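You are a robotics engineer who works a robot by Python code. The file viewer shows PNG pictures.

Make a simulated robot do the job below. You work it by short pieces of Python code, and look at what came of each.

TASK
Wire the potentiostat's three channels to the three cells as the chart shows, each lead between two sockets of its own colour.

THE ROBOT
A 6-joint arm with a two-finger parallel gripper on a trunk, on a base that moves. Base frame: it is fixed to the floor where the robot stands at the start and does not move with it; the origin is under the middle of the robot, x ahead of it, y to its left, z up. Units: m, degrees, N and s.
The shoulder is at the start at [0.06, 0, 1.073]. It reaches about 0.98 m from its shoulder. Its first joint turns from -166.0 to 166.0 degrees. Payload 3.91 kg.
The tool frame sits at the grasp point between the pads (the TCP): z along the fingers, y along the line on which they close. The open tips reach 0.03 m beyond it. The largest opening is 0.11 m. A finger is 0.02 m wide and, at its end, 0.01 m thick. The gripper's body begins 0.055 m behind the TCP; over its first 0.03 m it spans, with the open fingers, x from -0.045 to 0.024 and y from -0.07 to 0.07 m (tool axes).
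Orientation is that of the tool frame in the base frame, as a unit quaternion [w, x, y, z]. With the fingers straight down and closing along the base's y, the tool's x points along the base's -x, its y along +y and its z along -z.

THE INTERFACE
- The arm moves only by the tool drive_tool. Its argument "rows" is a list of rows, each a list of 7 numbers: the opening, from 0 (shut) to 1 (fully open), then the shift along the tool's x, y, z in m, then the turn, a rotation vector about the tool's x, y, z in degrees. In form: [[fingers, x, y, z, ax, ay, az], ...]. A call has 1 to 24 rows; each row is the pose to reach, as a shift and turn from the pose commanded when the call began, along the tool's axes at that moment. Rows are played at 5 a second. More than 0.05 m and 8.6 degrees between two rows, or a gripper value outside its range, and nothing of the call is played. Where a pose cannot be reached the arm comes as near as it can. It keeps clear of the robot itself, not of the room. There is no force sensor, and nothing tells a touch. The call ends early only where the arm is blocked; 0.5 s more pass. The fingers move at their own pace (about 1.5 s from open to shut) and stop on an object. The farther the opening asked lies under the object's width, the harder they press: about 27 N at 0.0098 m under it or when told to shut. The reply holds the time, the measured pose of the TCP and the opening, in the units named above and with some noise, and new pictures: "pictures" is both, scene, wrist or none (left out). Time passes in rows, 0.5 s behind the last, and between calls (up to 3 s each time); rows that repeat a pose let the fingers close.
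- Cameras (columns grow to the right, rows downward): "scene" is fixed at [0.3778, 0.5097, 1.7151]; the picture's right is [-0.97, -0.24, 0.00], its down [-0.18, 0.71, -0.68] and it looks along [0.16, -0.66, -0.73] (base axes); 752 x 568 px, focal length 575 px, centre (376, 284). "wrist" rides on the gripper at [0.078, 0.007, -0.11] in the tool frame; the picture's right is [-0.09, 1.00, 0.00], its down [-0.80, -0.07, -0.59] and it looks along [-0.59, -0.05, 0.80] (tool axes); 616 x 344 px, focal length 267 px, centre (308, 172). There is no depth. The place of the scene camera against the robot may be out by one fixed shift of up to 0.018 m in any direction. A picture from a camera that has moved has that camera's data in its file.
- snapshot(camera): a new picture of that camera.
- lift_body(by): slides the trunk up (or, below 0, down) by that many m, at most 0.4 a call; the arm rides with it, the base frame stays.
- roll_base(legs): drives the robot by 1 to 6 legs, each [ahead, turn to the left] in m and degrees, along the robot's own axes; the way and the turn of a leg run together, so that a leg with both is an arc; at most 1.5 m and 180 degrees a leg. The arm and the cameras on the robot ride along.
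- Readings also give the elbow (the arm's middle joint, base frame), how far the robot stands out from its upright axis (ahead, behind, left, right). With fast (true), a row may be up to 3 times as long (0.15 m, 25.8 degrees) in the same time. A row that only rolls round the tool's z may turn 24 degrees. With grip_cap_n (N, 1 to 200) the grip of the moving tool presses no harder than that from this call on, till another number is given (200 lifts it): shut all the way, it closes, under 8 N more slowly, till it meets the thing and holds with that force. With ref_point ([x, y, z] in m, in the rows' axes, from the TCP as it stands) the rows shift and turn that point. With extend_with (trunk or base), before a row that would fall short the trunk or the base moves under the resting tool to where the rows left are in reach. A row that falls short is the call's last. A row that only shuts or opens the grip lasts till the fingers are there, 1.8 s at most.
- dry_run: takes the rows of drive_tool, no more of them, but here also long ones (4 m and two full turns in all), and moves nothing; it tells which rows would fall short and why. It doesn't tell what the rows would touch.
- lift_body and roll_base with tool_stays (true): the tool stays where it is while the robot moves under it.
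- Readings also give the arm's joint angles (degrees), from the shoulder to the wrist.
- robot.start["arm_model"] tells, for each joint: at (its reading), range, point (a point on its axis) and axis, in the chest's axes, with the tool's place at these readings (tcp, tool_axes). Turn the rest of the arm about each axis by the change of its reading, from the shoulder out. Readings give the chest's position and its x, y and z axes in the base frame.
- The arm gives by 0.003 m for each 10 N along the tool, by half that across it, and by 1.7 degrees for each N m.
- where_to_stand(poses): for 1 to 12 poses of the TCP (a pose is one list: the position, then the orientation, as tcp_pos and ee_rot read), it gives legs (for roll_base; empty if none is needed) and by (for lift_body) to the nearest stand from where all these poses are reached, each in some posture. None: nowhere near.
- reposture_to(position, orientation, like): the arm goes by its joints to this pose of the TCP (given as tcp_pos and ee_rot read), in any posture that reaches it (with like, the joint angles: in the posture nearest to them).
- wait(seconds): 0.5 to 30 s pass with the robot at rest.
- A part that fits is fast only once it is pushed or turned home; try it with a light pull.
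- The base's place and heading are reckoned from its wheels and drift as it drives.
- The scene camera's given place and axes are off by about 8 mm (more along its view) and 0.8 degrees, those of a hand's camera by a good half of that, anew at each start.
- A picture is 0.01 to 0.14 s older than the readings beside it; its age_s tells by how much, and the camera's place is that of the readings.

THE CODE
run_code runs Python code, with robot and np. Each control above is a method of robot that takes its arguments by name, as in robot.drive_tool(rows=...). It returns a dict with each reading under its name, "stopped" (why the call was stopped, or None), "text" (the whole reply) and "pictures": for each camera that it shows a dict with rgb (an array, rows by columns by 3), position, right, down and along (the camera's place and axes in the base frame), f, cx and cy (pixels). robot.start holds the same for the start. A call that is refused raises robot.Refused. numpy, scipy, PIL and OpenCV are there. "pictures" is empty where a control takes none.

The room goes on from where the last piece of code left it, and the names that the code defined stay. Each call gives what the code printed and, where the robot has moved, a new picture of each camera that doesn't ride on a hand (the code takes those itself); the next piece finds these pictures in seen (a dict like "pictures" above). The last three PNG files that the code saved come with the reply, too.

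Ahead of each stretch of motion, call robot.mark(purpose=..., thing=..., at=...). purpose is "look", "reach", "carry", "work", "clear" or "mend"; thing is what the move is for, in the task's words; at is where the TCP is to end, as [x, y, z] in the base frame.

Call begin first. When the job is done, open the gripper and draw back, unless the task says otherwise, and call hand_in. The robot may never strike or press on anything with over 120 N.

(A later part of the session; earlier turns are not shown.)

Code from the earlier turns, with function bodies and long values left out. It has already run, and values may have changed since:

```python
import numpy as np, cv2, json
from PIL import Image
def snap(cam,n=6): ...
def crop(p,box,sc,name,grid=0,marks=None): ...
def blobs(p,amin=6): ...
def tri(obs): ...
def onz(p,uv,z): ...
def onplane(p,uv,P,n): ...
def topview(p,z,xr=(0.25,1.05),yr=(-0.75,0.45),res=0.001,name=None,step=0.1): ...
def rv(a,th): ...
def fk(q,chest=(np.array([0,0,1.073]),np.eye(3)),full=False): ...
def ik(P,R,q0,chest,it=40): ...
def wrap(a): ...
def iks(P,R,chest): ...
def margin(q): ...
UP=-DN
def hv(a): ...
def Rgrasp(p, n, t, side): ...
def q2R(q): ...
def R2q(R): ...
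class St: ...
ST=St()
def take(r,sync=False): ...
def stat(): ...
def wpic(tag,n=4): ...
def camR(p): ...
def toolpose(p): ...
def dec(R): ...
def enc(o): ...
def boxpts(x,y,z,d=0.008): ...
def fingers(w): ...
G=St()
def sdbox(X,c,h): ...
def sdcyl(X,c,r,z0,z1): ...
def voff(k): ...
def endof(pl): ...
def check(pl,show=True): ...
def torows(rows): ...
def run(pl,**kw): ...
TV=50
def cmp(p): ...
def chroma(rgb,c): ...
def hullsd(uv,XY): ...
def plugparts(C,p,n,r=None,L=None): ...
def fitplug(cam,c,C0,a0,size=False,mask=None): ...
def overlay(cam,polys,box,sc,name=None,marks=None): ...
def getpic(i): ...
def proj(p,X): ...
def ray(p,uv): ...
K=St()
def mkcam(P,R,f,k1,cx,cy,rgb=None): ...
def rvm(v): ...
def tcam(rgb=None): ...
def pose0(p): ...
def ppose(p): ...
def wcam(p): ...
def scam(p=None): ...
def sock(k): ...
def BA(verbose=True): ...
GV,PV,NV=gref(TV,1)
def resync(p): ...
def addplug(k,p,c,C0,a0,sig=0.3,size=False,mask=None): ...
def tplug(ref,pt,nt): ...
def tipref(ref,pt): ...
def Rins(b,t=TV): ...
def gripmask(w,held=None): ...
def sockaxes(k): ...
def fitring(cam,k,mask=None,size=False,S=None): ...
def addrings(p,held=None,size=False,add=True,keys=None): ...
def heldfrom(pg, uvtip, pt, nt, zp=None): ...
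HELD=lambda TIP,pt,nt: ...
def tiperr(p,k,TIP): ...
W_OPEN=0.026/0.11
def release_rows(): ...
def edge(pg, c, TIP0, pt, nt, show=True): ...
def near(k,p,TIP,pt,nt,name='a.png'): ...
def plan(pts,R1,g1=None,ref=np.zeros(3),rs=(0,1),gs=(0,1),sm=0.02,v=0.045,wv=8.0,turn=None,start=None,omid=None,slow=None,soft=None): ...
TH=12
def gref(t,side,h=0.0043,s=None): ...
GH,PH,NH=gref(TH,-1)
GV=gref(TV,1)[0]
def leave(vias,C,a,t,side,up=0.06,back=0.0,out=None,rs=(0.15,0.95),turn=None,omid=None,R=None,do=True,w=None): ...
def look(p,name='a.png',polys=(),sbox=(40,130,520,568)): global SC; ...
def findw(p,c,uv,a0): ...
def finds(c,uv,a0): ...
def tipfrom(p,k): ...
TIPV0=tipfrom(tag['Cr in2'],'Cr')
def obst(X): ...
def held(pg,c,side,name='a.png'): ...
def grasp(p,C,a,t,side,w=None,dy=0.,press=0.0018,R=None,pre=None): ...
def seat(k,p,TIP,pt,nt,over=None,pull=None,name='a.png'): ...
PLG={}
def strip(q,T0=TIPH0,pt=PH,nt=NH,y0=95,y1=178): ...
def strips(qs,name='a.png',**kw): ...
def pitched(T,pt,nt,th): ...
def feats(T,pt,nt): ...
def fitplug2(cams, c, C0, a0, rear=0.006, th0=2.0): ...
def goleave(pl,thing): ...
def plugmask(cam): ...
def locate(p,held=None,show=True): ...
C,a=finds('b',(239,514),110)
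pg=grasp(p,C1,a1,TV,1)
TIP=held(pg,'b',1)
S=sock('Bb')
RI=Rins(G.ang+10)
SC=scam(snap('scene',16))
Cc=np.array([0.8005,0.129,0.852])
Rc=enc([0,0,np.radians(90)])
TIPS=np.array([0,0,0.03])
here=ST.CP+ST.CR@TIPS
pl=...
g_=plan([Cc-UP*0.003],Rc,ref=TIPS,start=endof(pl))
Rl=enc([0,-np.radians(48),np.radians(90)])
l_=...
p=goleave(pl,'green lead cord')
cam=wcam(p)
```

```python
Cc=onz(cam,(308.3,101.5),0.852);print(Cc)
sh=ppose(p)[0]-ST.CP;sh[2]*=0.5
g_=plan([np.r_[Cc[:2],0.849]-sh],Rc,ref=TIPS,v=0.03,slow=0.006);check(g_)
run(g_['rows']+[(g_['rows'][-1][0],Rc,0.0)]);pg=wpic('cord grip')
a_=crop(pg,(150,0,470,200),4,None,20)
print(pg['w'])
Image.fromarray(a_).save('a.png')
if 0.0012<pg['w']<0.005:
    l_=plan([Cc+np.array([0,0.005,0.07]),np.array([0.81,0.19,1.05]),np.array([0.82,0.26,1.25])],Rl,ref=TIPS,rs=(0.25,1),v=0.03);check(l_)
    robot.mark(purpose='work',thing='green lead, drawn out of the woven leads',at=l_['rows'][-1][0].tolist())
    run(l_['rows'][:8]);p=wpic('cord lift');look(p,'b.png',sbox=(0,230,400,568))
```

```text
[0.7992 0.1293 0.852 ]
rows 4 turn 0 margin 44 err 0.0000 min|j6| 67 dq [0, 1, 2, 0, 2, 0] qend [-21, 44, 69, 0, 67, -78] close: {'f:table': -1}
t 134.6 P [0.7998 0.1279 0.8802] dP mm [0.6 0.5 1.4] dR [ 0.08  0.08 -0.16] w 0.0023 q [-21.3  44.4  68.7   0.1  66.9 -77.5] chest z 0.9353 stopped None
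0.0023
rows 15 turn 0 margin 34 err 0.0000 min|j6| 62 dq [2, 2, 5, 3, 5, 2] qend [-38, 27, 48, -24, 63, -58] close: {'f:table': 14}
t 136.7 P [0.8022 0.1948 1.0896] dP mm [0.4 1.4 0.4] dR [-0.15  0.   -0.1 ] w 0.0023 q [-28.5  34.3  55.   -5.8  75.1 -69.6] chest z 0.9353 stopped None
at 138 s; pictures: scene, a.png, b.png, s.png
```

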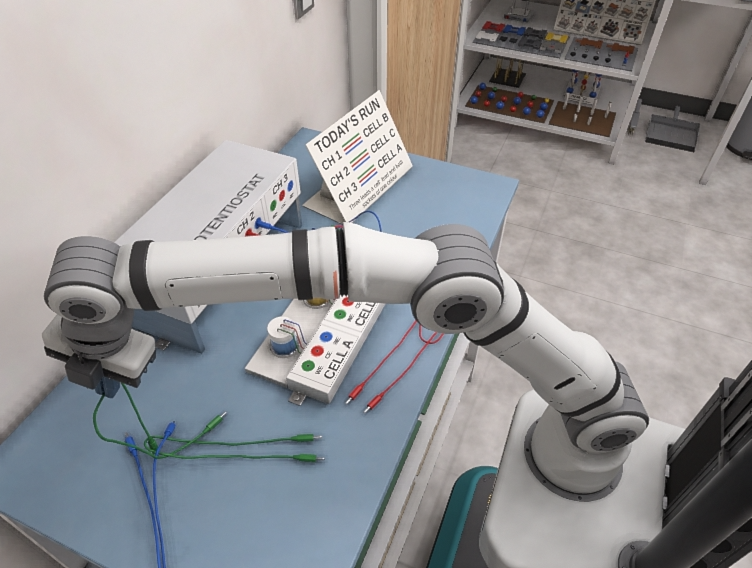

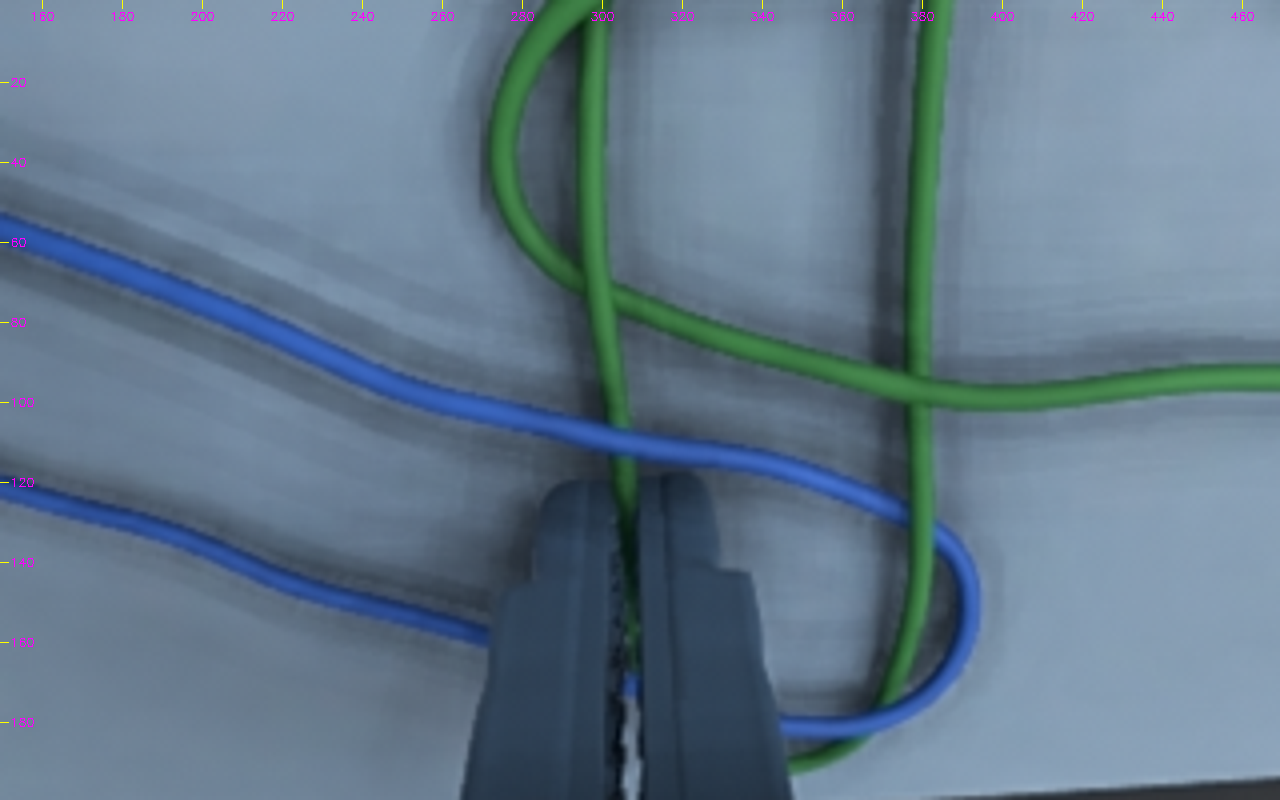

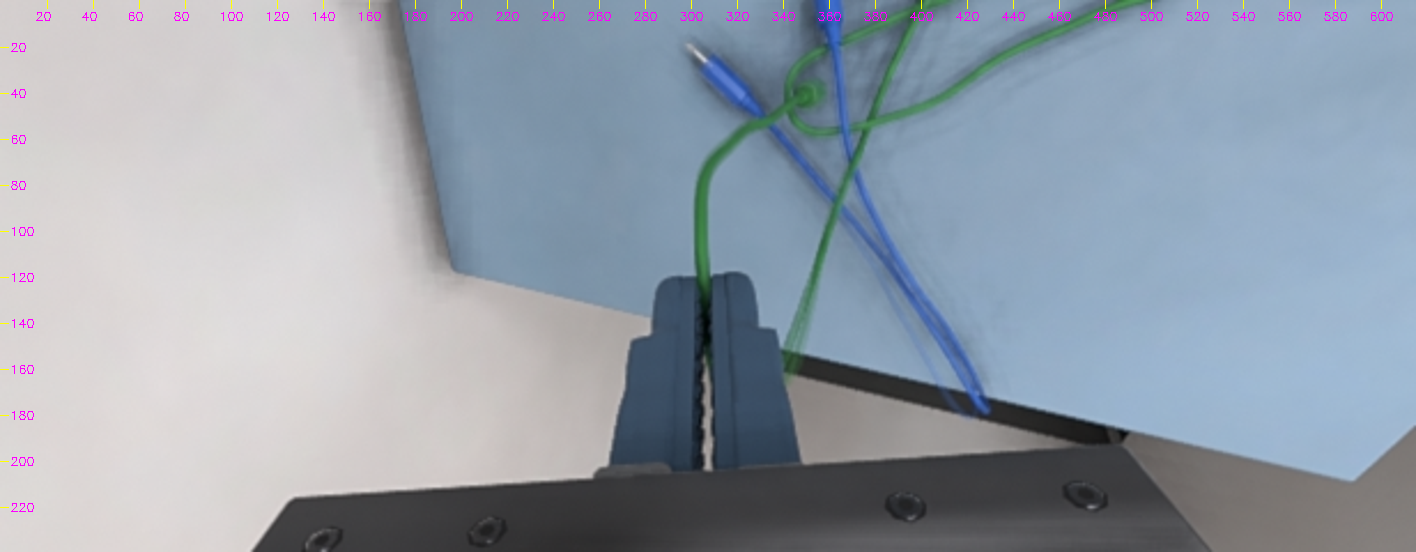

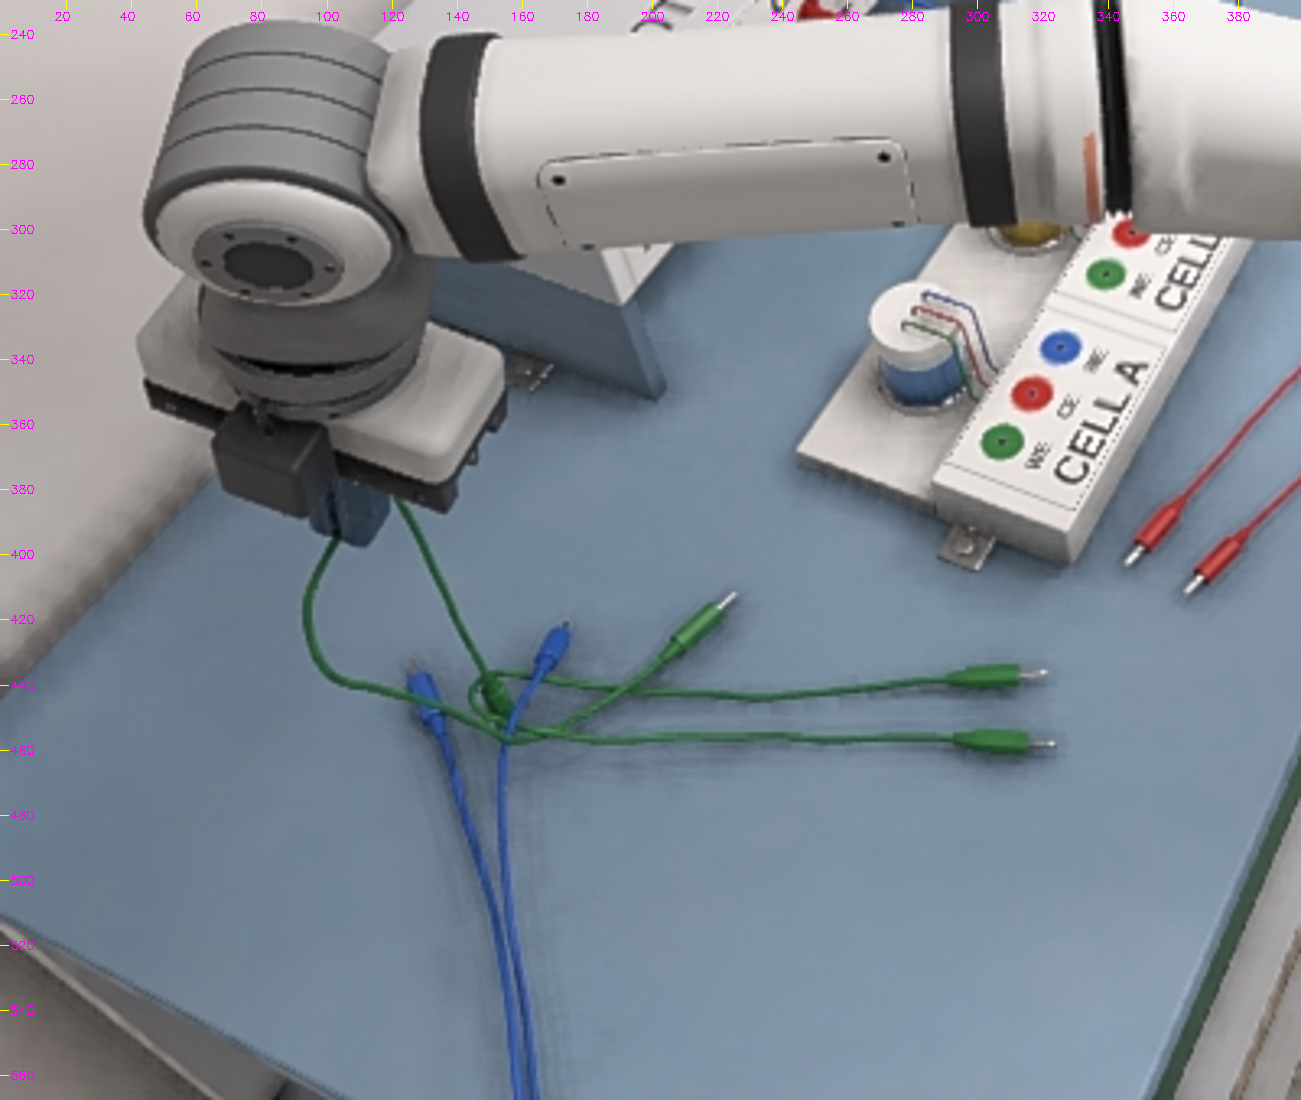

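```python
p=wpic('cord lift2',6);SC=scam(snap('scene',10))
crop(p,(260,0,520,200),5.5,'a.png',20)
crop(SC,(90,390,250,500),9,'b.png',10)
for uv in ((129,443),(169,428),(213,421),(306,437),(309,457)): print(onz(SC,uv,K.zp))
print(onz(wcam(p),(428,178),0.852))
```

```text
[0.8627 0.1743 0.8554]
[0.813  0.1357 0.8554]
[0.7486 0.1078 0.8554]
[0.5906 0.1007 0.8554]
[0.5754 0.1324 0.8554]
[0.6998 0.3777 0.852 ]
at 138 s; pictures: a.png, b.png
```

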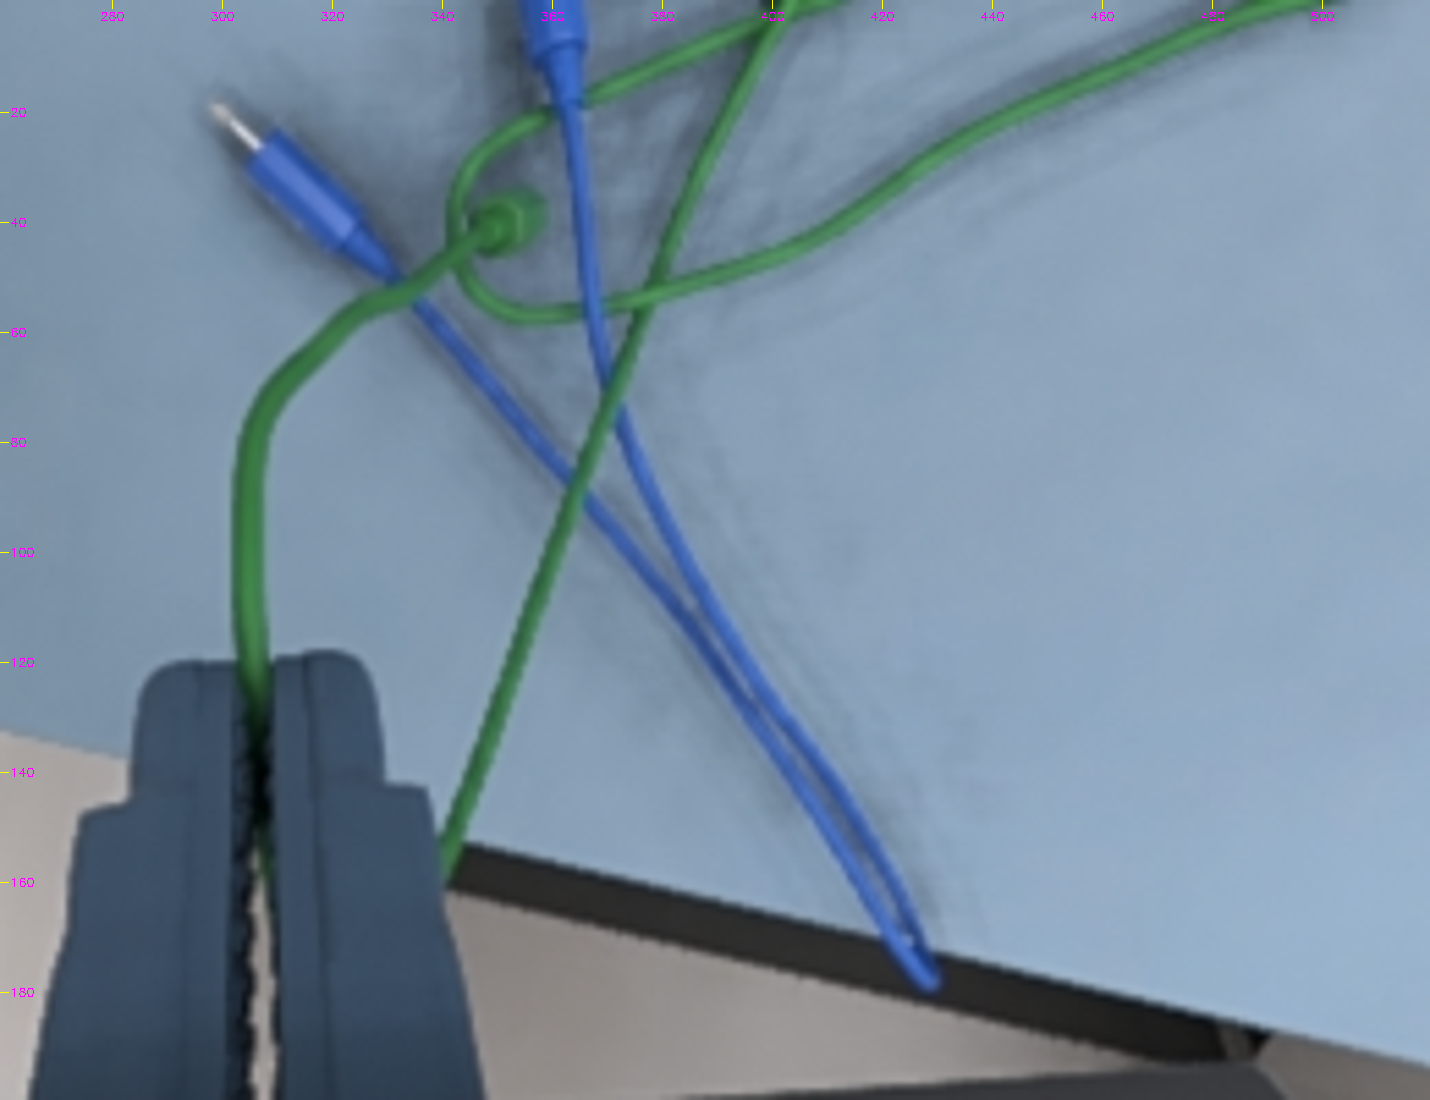

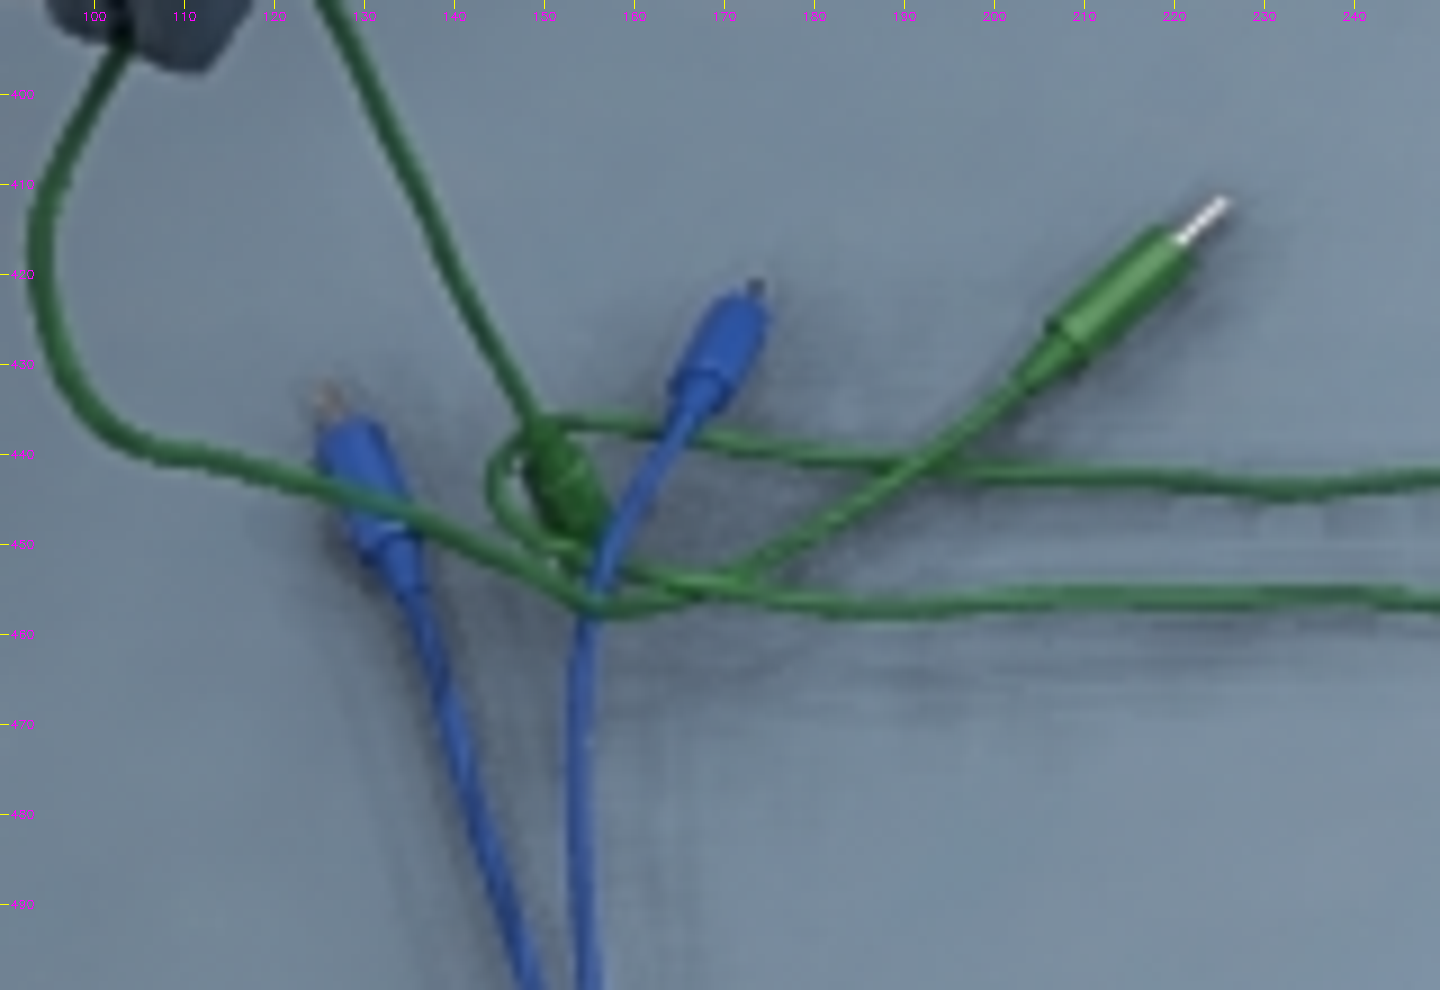

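```python
Rl=enc([np.radians(10),-np.radians(36),np.radians(80)]);print(Rl[:,2])
l_=plan([np.array([0.795,0.235,1.15]),np.array([0.76,0.27,1.25])],Rl,ref=TIPS,v=0.02);check(l_)
robot.mark(purpose='work',thing='green lead, drawn out of the woven leads',at=l_['rows'][-1][0].tolist())
run(l_);p=wpic('cord lift3',3);look(p,'b.png',sbox=(0,230,400,568))
```

```text
[ 0.5847  0.1624 -0.7948]
rows 12 turn 0 margin 40 err 0.0000 min|j6| 70 dq [1, 2, 1, 0, 1, 2] qend [-37, 22, 51, -8, 71, -52] close: {}
t 140.7 P [0.742  0.2638 1.2739] dP mm [-0.5 -1.3  0.1] dR [-0.03  0.02 -0.12] w 0.0023 q [-36.6  22.5  50.   -7.8  71.  -52.2] chest z 0.9353 stopped None
at 144 s; pictures: scene, b.png, s.png
```

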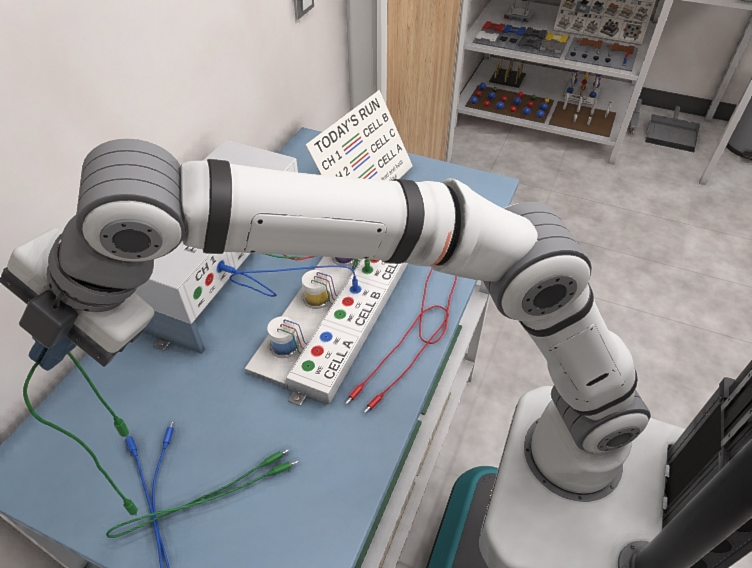

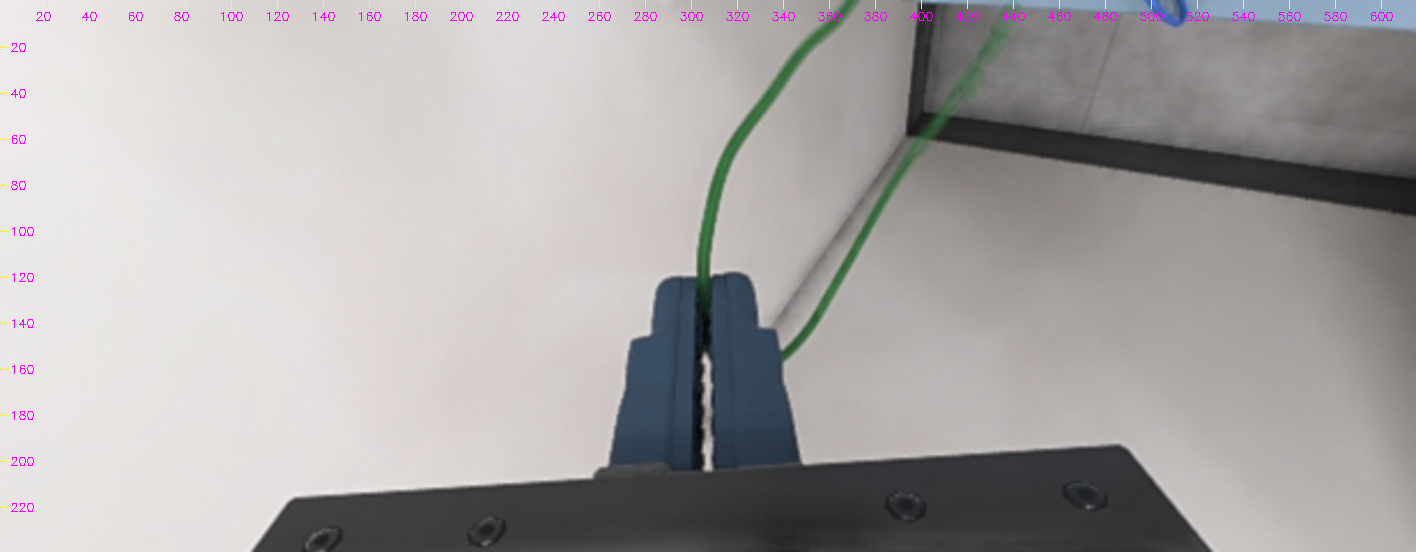

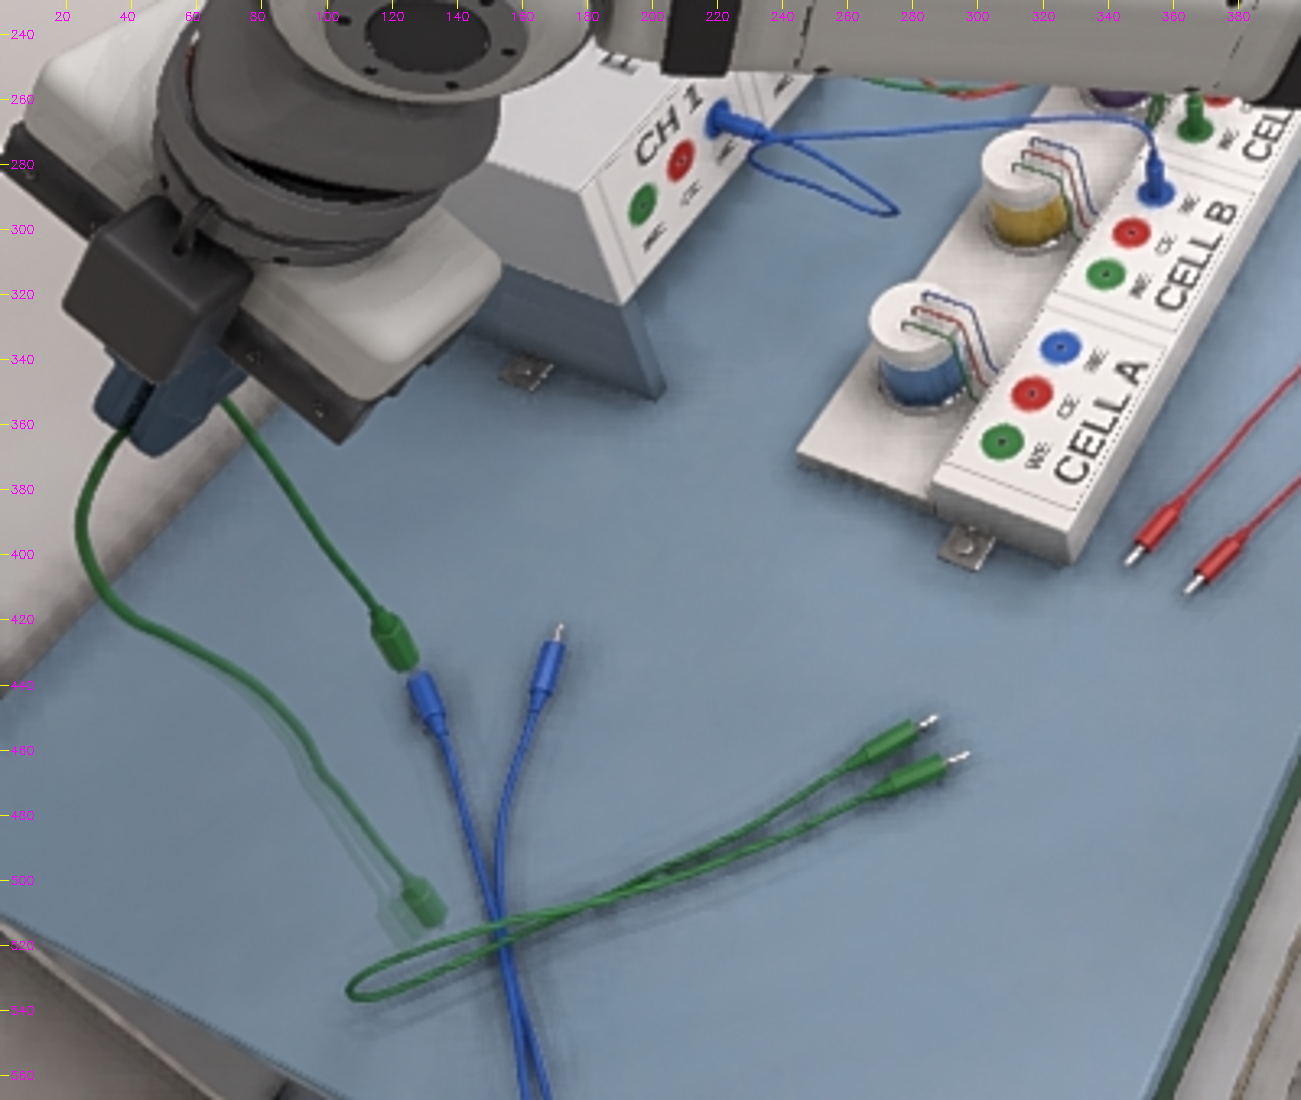

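```python
Re=enc([0,0,np.radians(5)])
l_=plan([np.array([0.60,0.345,1.24]),np.array([0.555,0.355,1.20]),np.array([0.53,0.06,0.885])],Re,ref=TIPS,v=0.031,rs=(0,0.6),sm=0.015,omid=[0,-0.1,0]);check(l_)
robot.mark(purpose='carry',thing='green lead, laid on the free front of the table',at=l_['rows'][-1][0].tolist())
run(l_);p=wpic('cord laid',3);look(p,'b.png',sbox=(100,300,440,568))
```

```text
rows 23 turn 0 margin 22 err 0.0000 min|j6| 50 dq [3, 3, 5, 3, 4, 9] qend [-20, 6, 125, 0, 50, 6] close: {}
t 149.2 P [0.5307 0.0595 0.9126] dP mm [ 0.7 -0.5 -2.4] dR [-0.12  0.22  0.04] w 0.0023 q [-20.    6.  124.5  -0.1  49.7   6.1] chest z 0.9353 stopped None
at 149 s; pictures: scene, b.png, s.png
```

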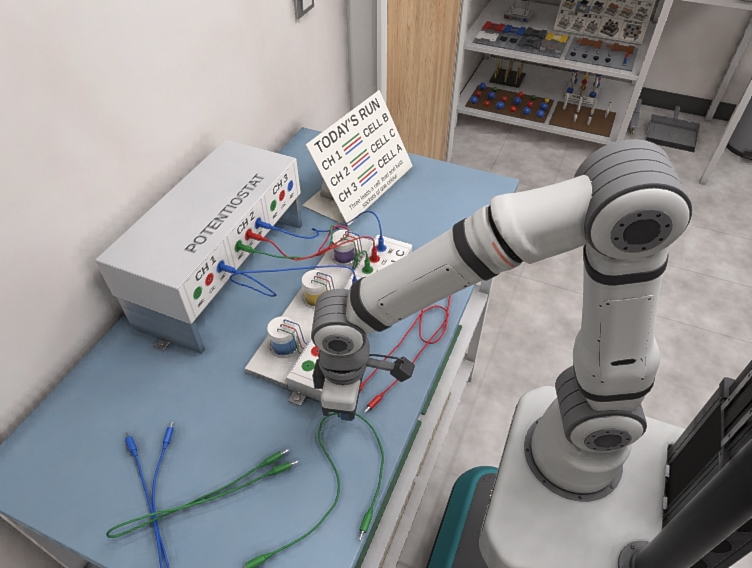

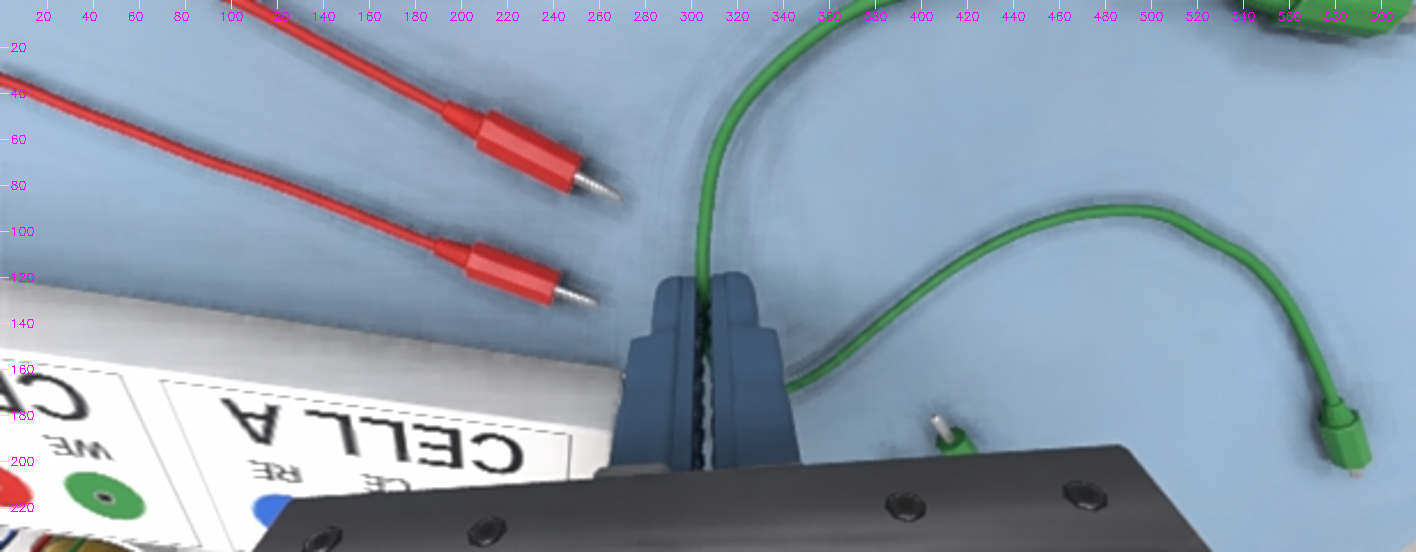

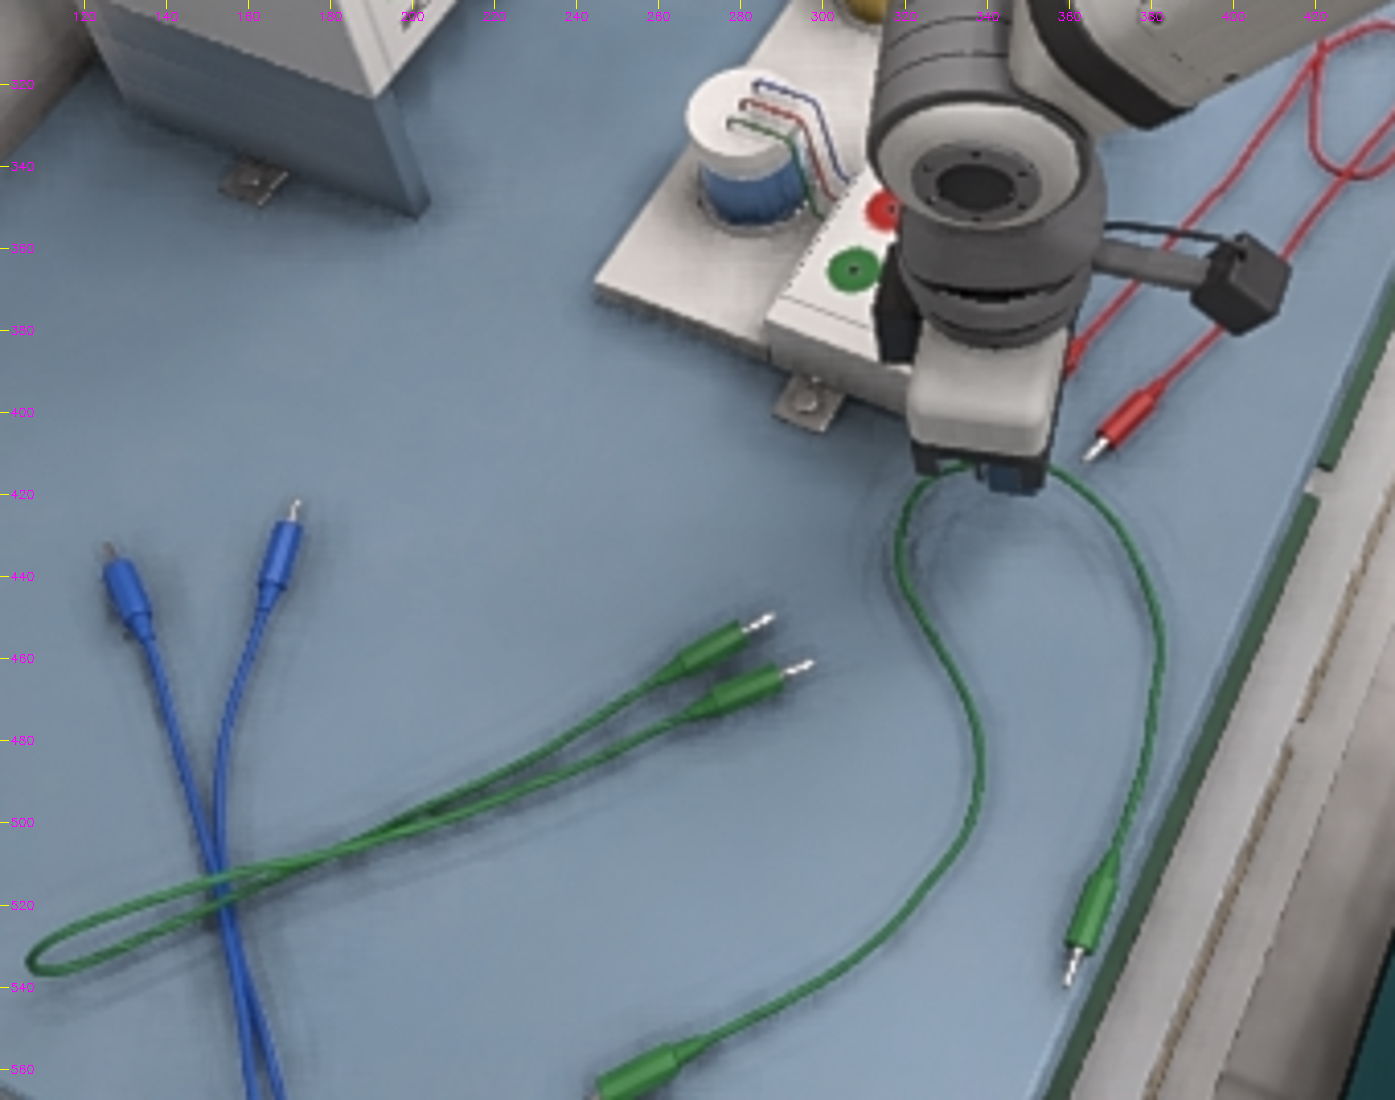

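```python
C,a=finds('g',(366,521),86);PLG['G2N']=finds('g',(256,560),33)
d_=plan([np.array([0.54,0.058,0.862])],Re,ref=TIPS,v=0.02)
st=(*d_['rows'][-1][:2],W_OPEN,d_['Q'][-1]);Rv=Rgrasp(hv(a),UP,TV,1);here=st[0]+st[1]@GV
pl=plan([here+UP*0.06,C+UP*0.075-hv(a)*0.06+np.array([0.02,0,0]),C+UP*0.055-hv(a)*0.03],Rv,ref=GV,rs=(0.12,0.97),start=st,soft=0.015);check(pl);print(np.round(pl['Q']).astype(int).T)
g_=plan([C],Rv,ref=GV,start=endof(pl));check(g_);
```

```text
scene [0.4645 0.2085 0.8554] 83.3 0.947
scene [0.6006 0.2967 0.8554] 41.5 0.957
rows 17 turn 0 margin 4 err 0.0000 min|j6| 49 dq [1, 2, 2, 6, 3, 3] qend [-12, -1, 143, 69, 54, 48] close: {'f:panel': 20}
[[-19 -18 -17 -16 -15 -14 -14 -13 -12 -12 -11 -11 -11 -10 -10 -11 -12]
 [  7   5   4   3   1   1   0  -1  -2  -2  -2  -3  -3  -3  -2  -1  -1]
 [123 123 123 123 124 125 126 128 129 131 132 134 136 138 140 142 143]
 [  0   3   7  11  15  19  24  28  33  37  42  46  51  55  60  66  69]
 [ 49  52  53  53  53  53  52  52  52  52  53  53  53  54  54  55  54]
 [  6   7  10  14  17  20  24  27  30  33  36  39  42  44  47  48  48]]
rows 3 turn 0 margin 2 err 0.0000 min|j6| 48 dq [3, 5, 1, 7, 3, 7] qend [-18, 9, 145, 83, 48, 35] close: {'f:table': 1}
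at 149 s; pictures: none, as the robot has not moved
```

```python
Rh=Rgrasp(hv(a),UP,TH,-1);here=st[0]+st[1]@GH
pl=plan([here+UP*0.06,C+UP*0.075+np.array([0.02,-0.04,0]),C+UP*0.055],Rh,ref=GH,rs=(0.15,0.97),start=st,soft=0.015);check(pl)
g_=plan([C],Rh,ref=GH,start=endof(pl));check(g_)
run(d_);ST.thing='green lead cord';pl['end']=C-Rh@GH
p=goleave(pl,'green lead plug')
SC=scam(snap('scene',4))
C,a=findw(p,'g',proj(wcam(p),C),a)
overlay(wcam(p),plugparts(C,hv(a),UP),(0,0,616,220),2.3,'a.png');
```

```text
rows 13 turn 0 margin 19 err 0.0000 min|j6| 46 dq [3, 2, 2, 1, 4, 7] qend [-39, 0, 128, 14, 46, -63] close: {'f:panel': 20}
rows 3 turn 0 margin 15 err 0.0000 min|j6| 36 dq [0, 3, 2, 1, 5, 2] qend [-39, 5, 132, 16, 36, -67] close: {'f:table': 1}
t 150.2 P [0.5407 0.0592 0.8908] dP mm [ 0.7  1.2 -1.2] dR [-0.12  0.22  0.04] w 0.0023 q [-19.6   9.2 124.4  -0.1  46.6   5.7] chest z 0.9353 stopped None
t 152.0 P [0.5364 0.0688 0.9483] dP mm [1.8 1.3 0.9] dR [ 0.22  0.06 -0.1 ] w 0.0264 q [-20.3   3.8 120.9   2.   54.9  -4.8] chest z 0.9353 stopped None
t 154.8 P [0.4645 0.203  0.9385] dP mm [0.8 1.4 1.1] dR [-0.14 -0.25 -0.21] w 0.0263 q [-38.6  -0.2 128.   13.4  45.7 -62.4] chest z 0.9353 stopped None
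wrist [0.4778 0.2235 0.8554] 46.6 0.358
at 158 s; pictures: scene, a.png
```

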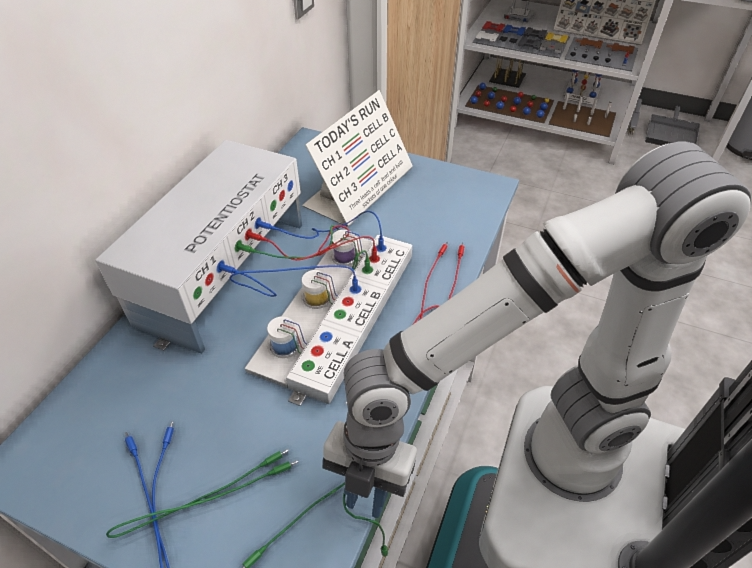

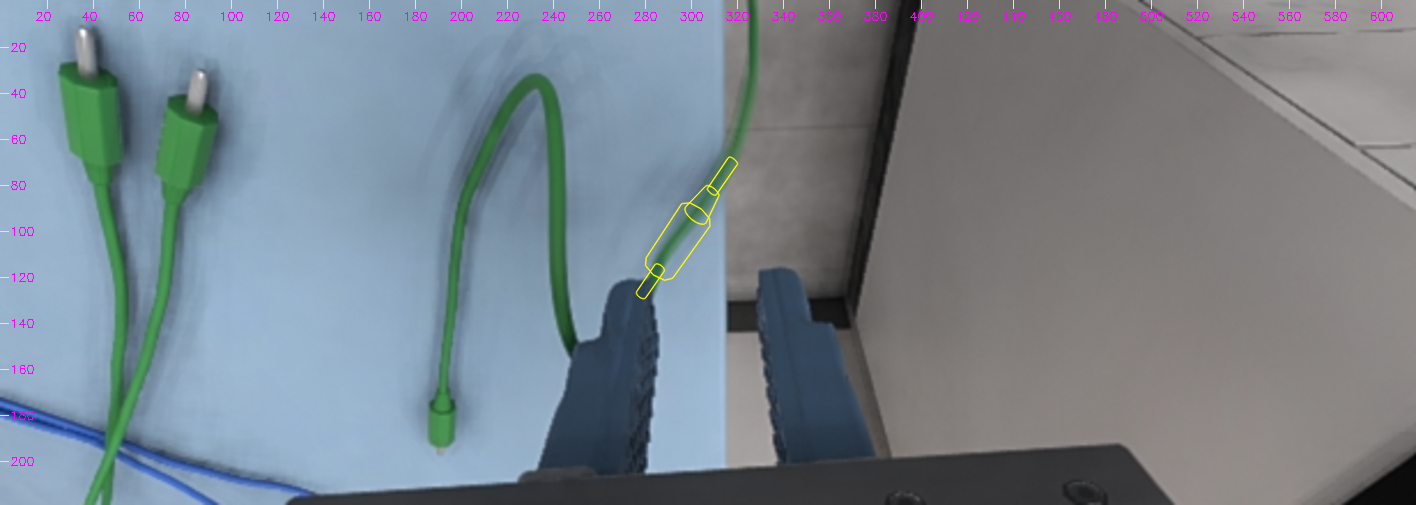

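```python
p=wpic('snag',4);SC=scam(snap('scene',6))
crop(SC,(230,440,430,568),7,'a.png',10)
crop(p,(160,0,400,215),5,'b.png',20);
```

```text
at 158 s; pictures: a.png, b.png
```

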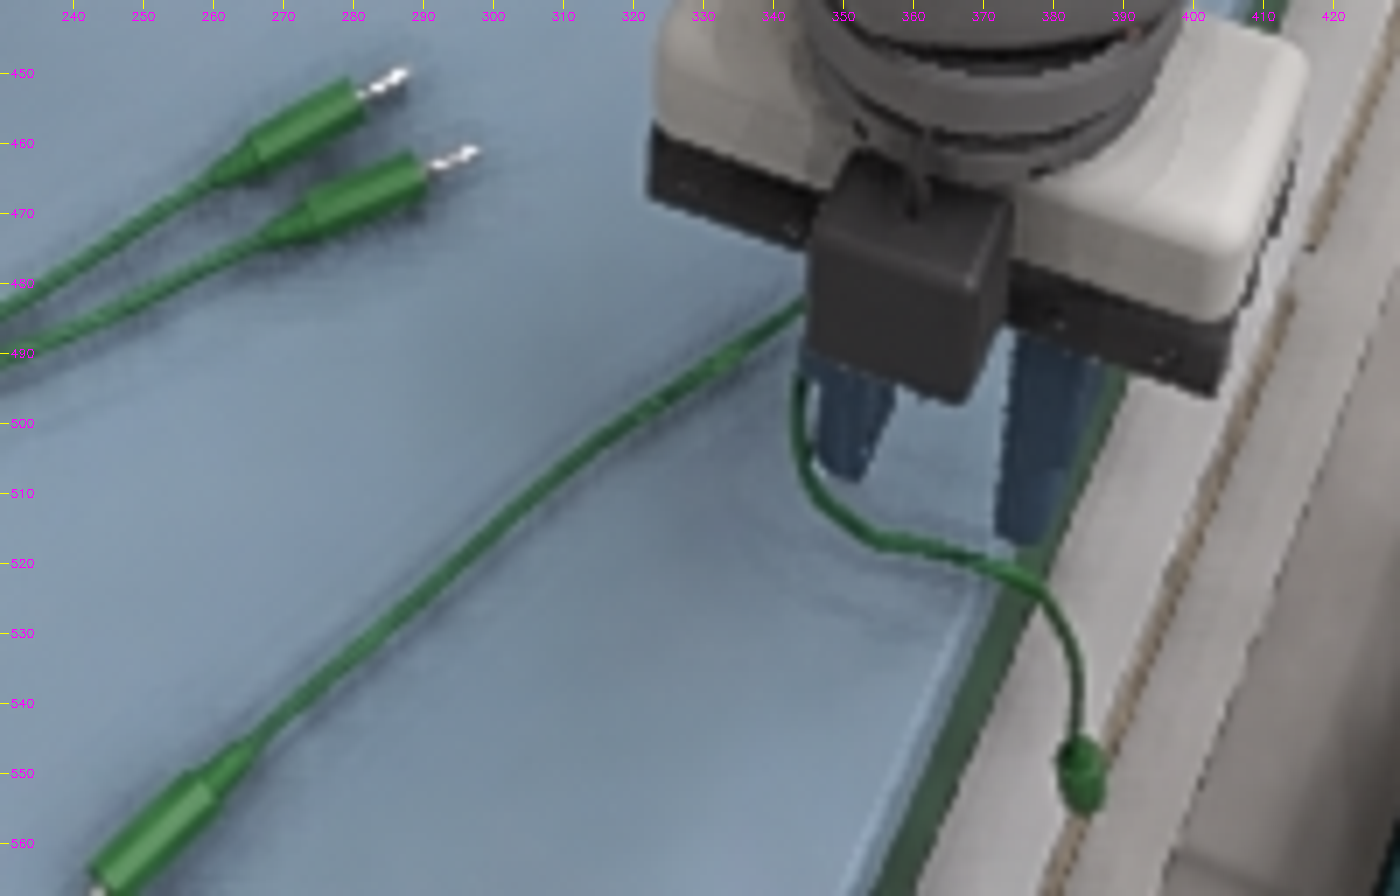

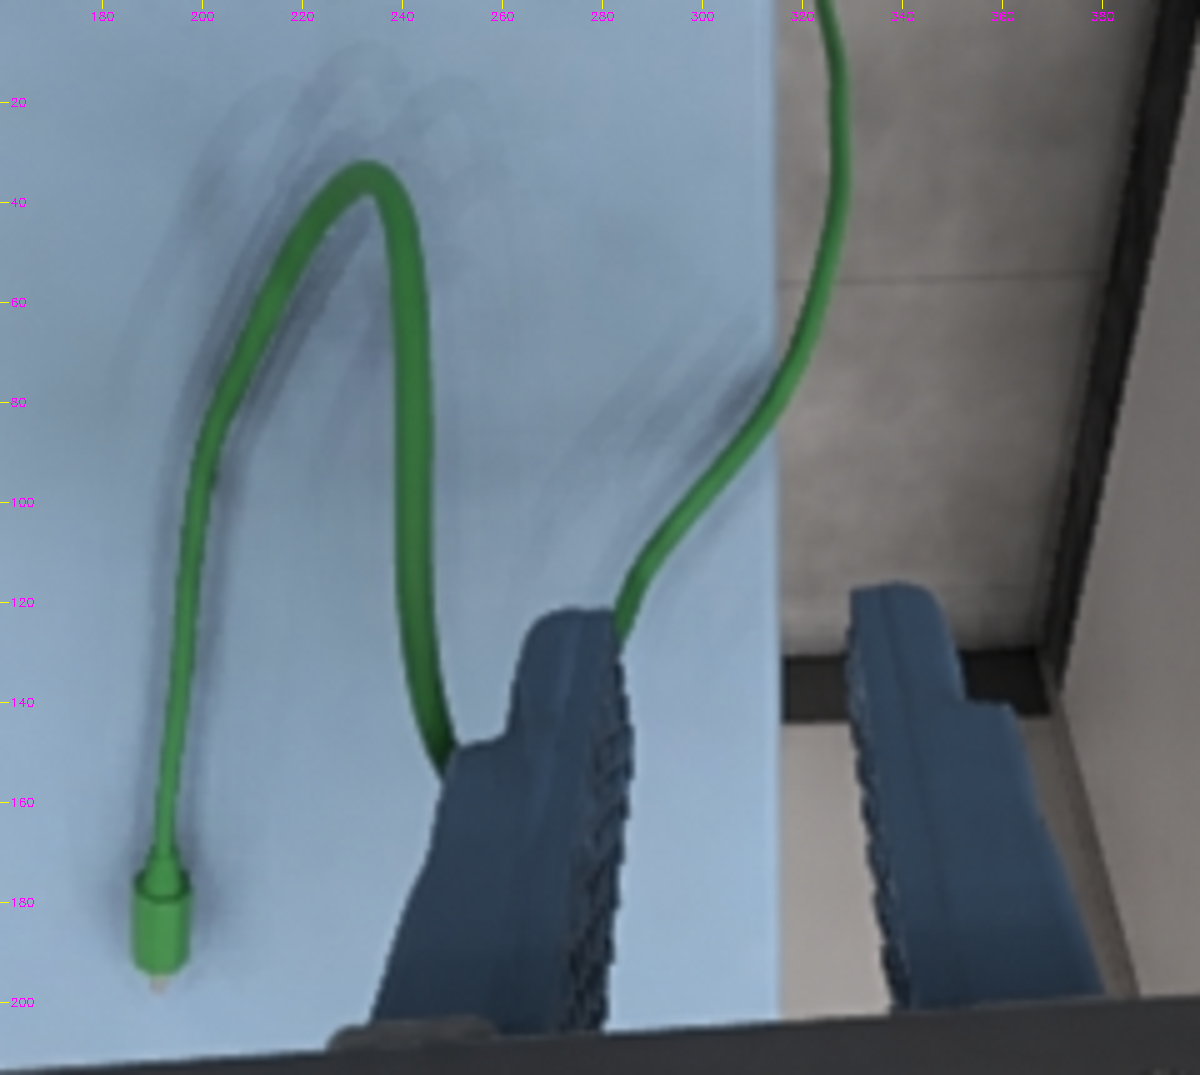

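```python
here=ST.CP+ST.CR@GH
Rm=Rgrasp(hv(70),UP,TH,-1)
m_=plan([here+np.array([0.095,-0.005,-0.004])],Rm,ref=GH,v=0.018);check(m_)
robot.mark(purpose='mend',thing='green lead cord, pushed back onto the table',at=m_['rows'][-1][0].tolist())
run(m_);p=wpic('snag2',4);look(p,'b.png',sbox=(200,420,430,568))
```

```text
rows 7 turn 0 margin 20 err 0.0000 min|j6| 46 dq [1, 2, 2, 0, 0, 2] qend [-33, 10, 117, 12, 46, -54] close: {}
t 159.5 P [0.5581 0.1966 0.933 ] dP mm [ 1.  -0.4 -0.4] dR [ 0.16  0.21 -0.13] w 0.0263 q [-32.5   9.9 116.4  12.3  46.1 -54.2] chest z 0.9353 stopped None
at 160 s; pictures: scene, b.png, s.png
```

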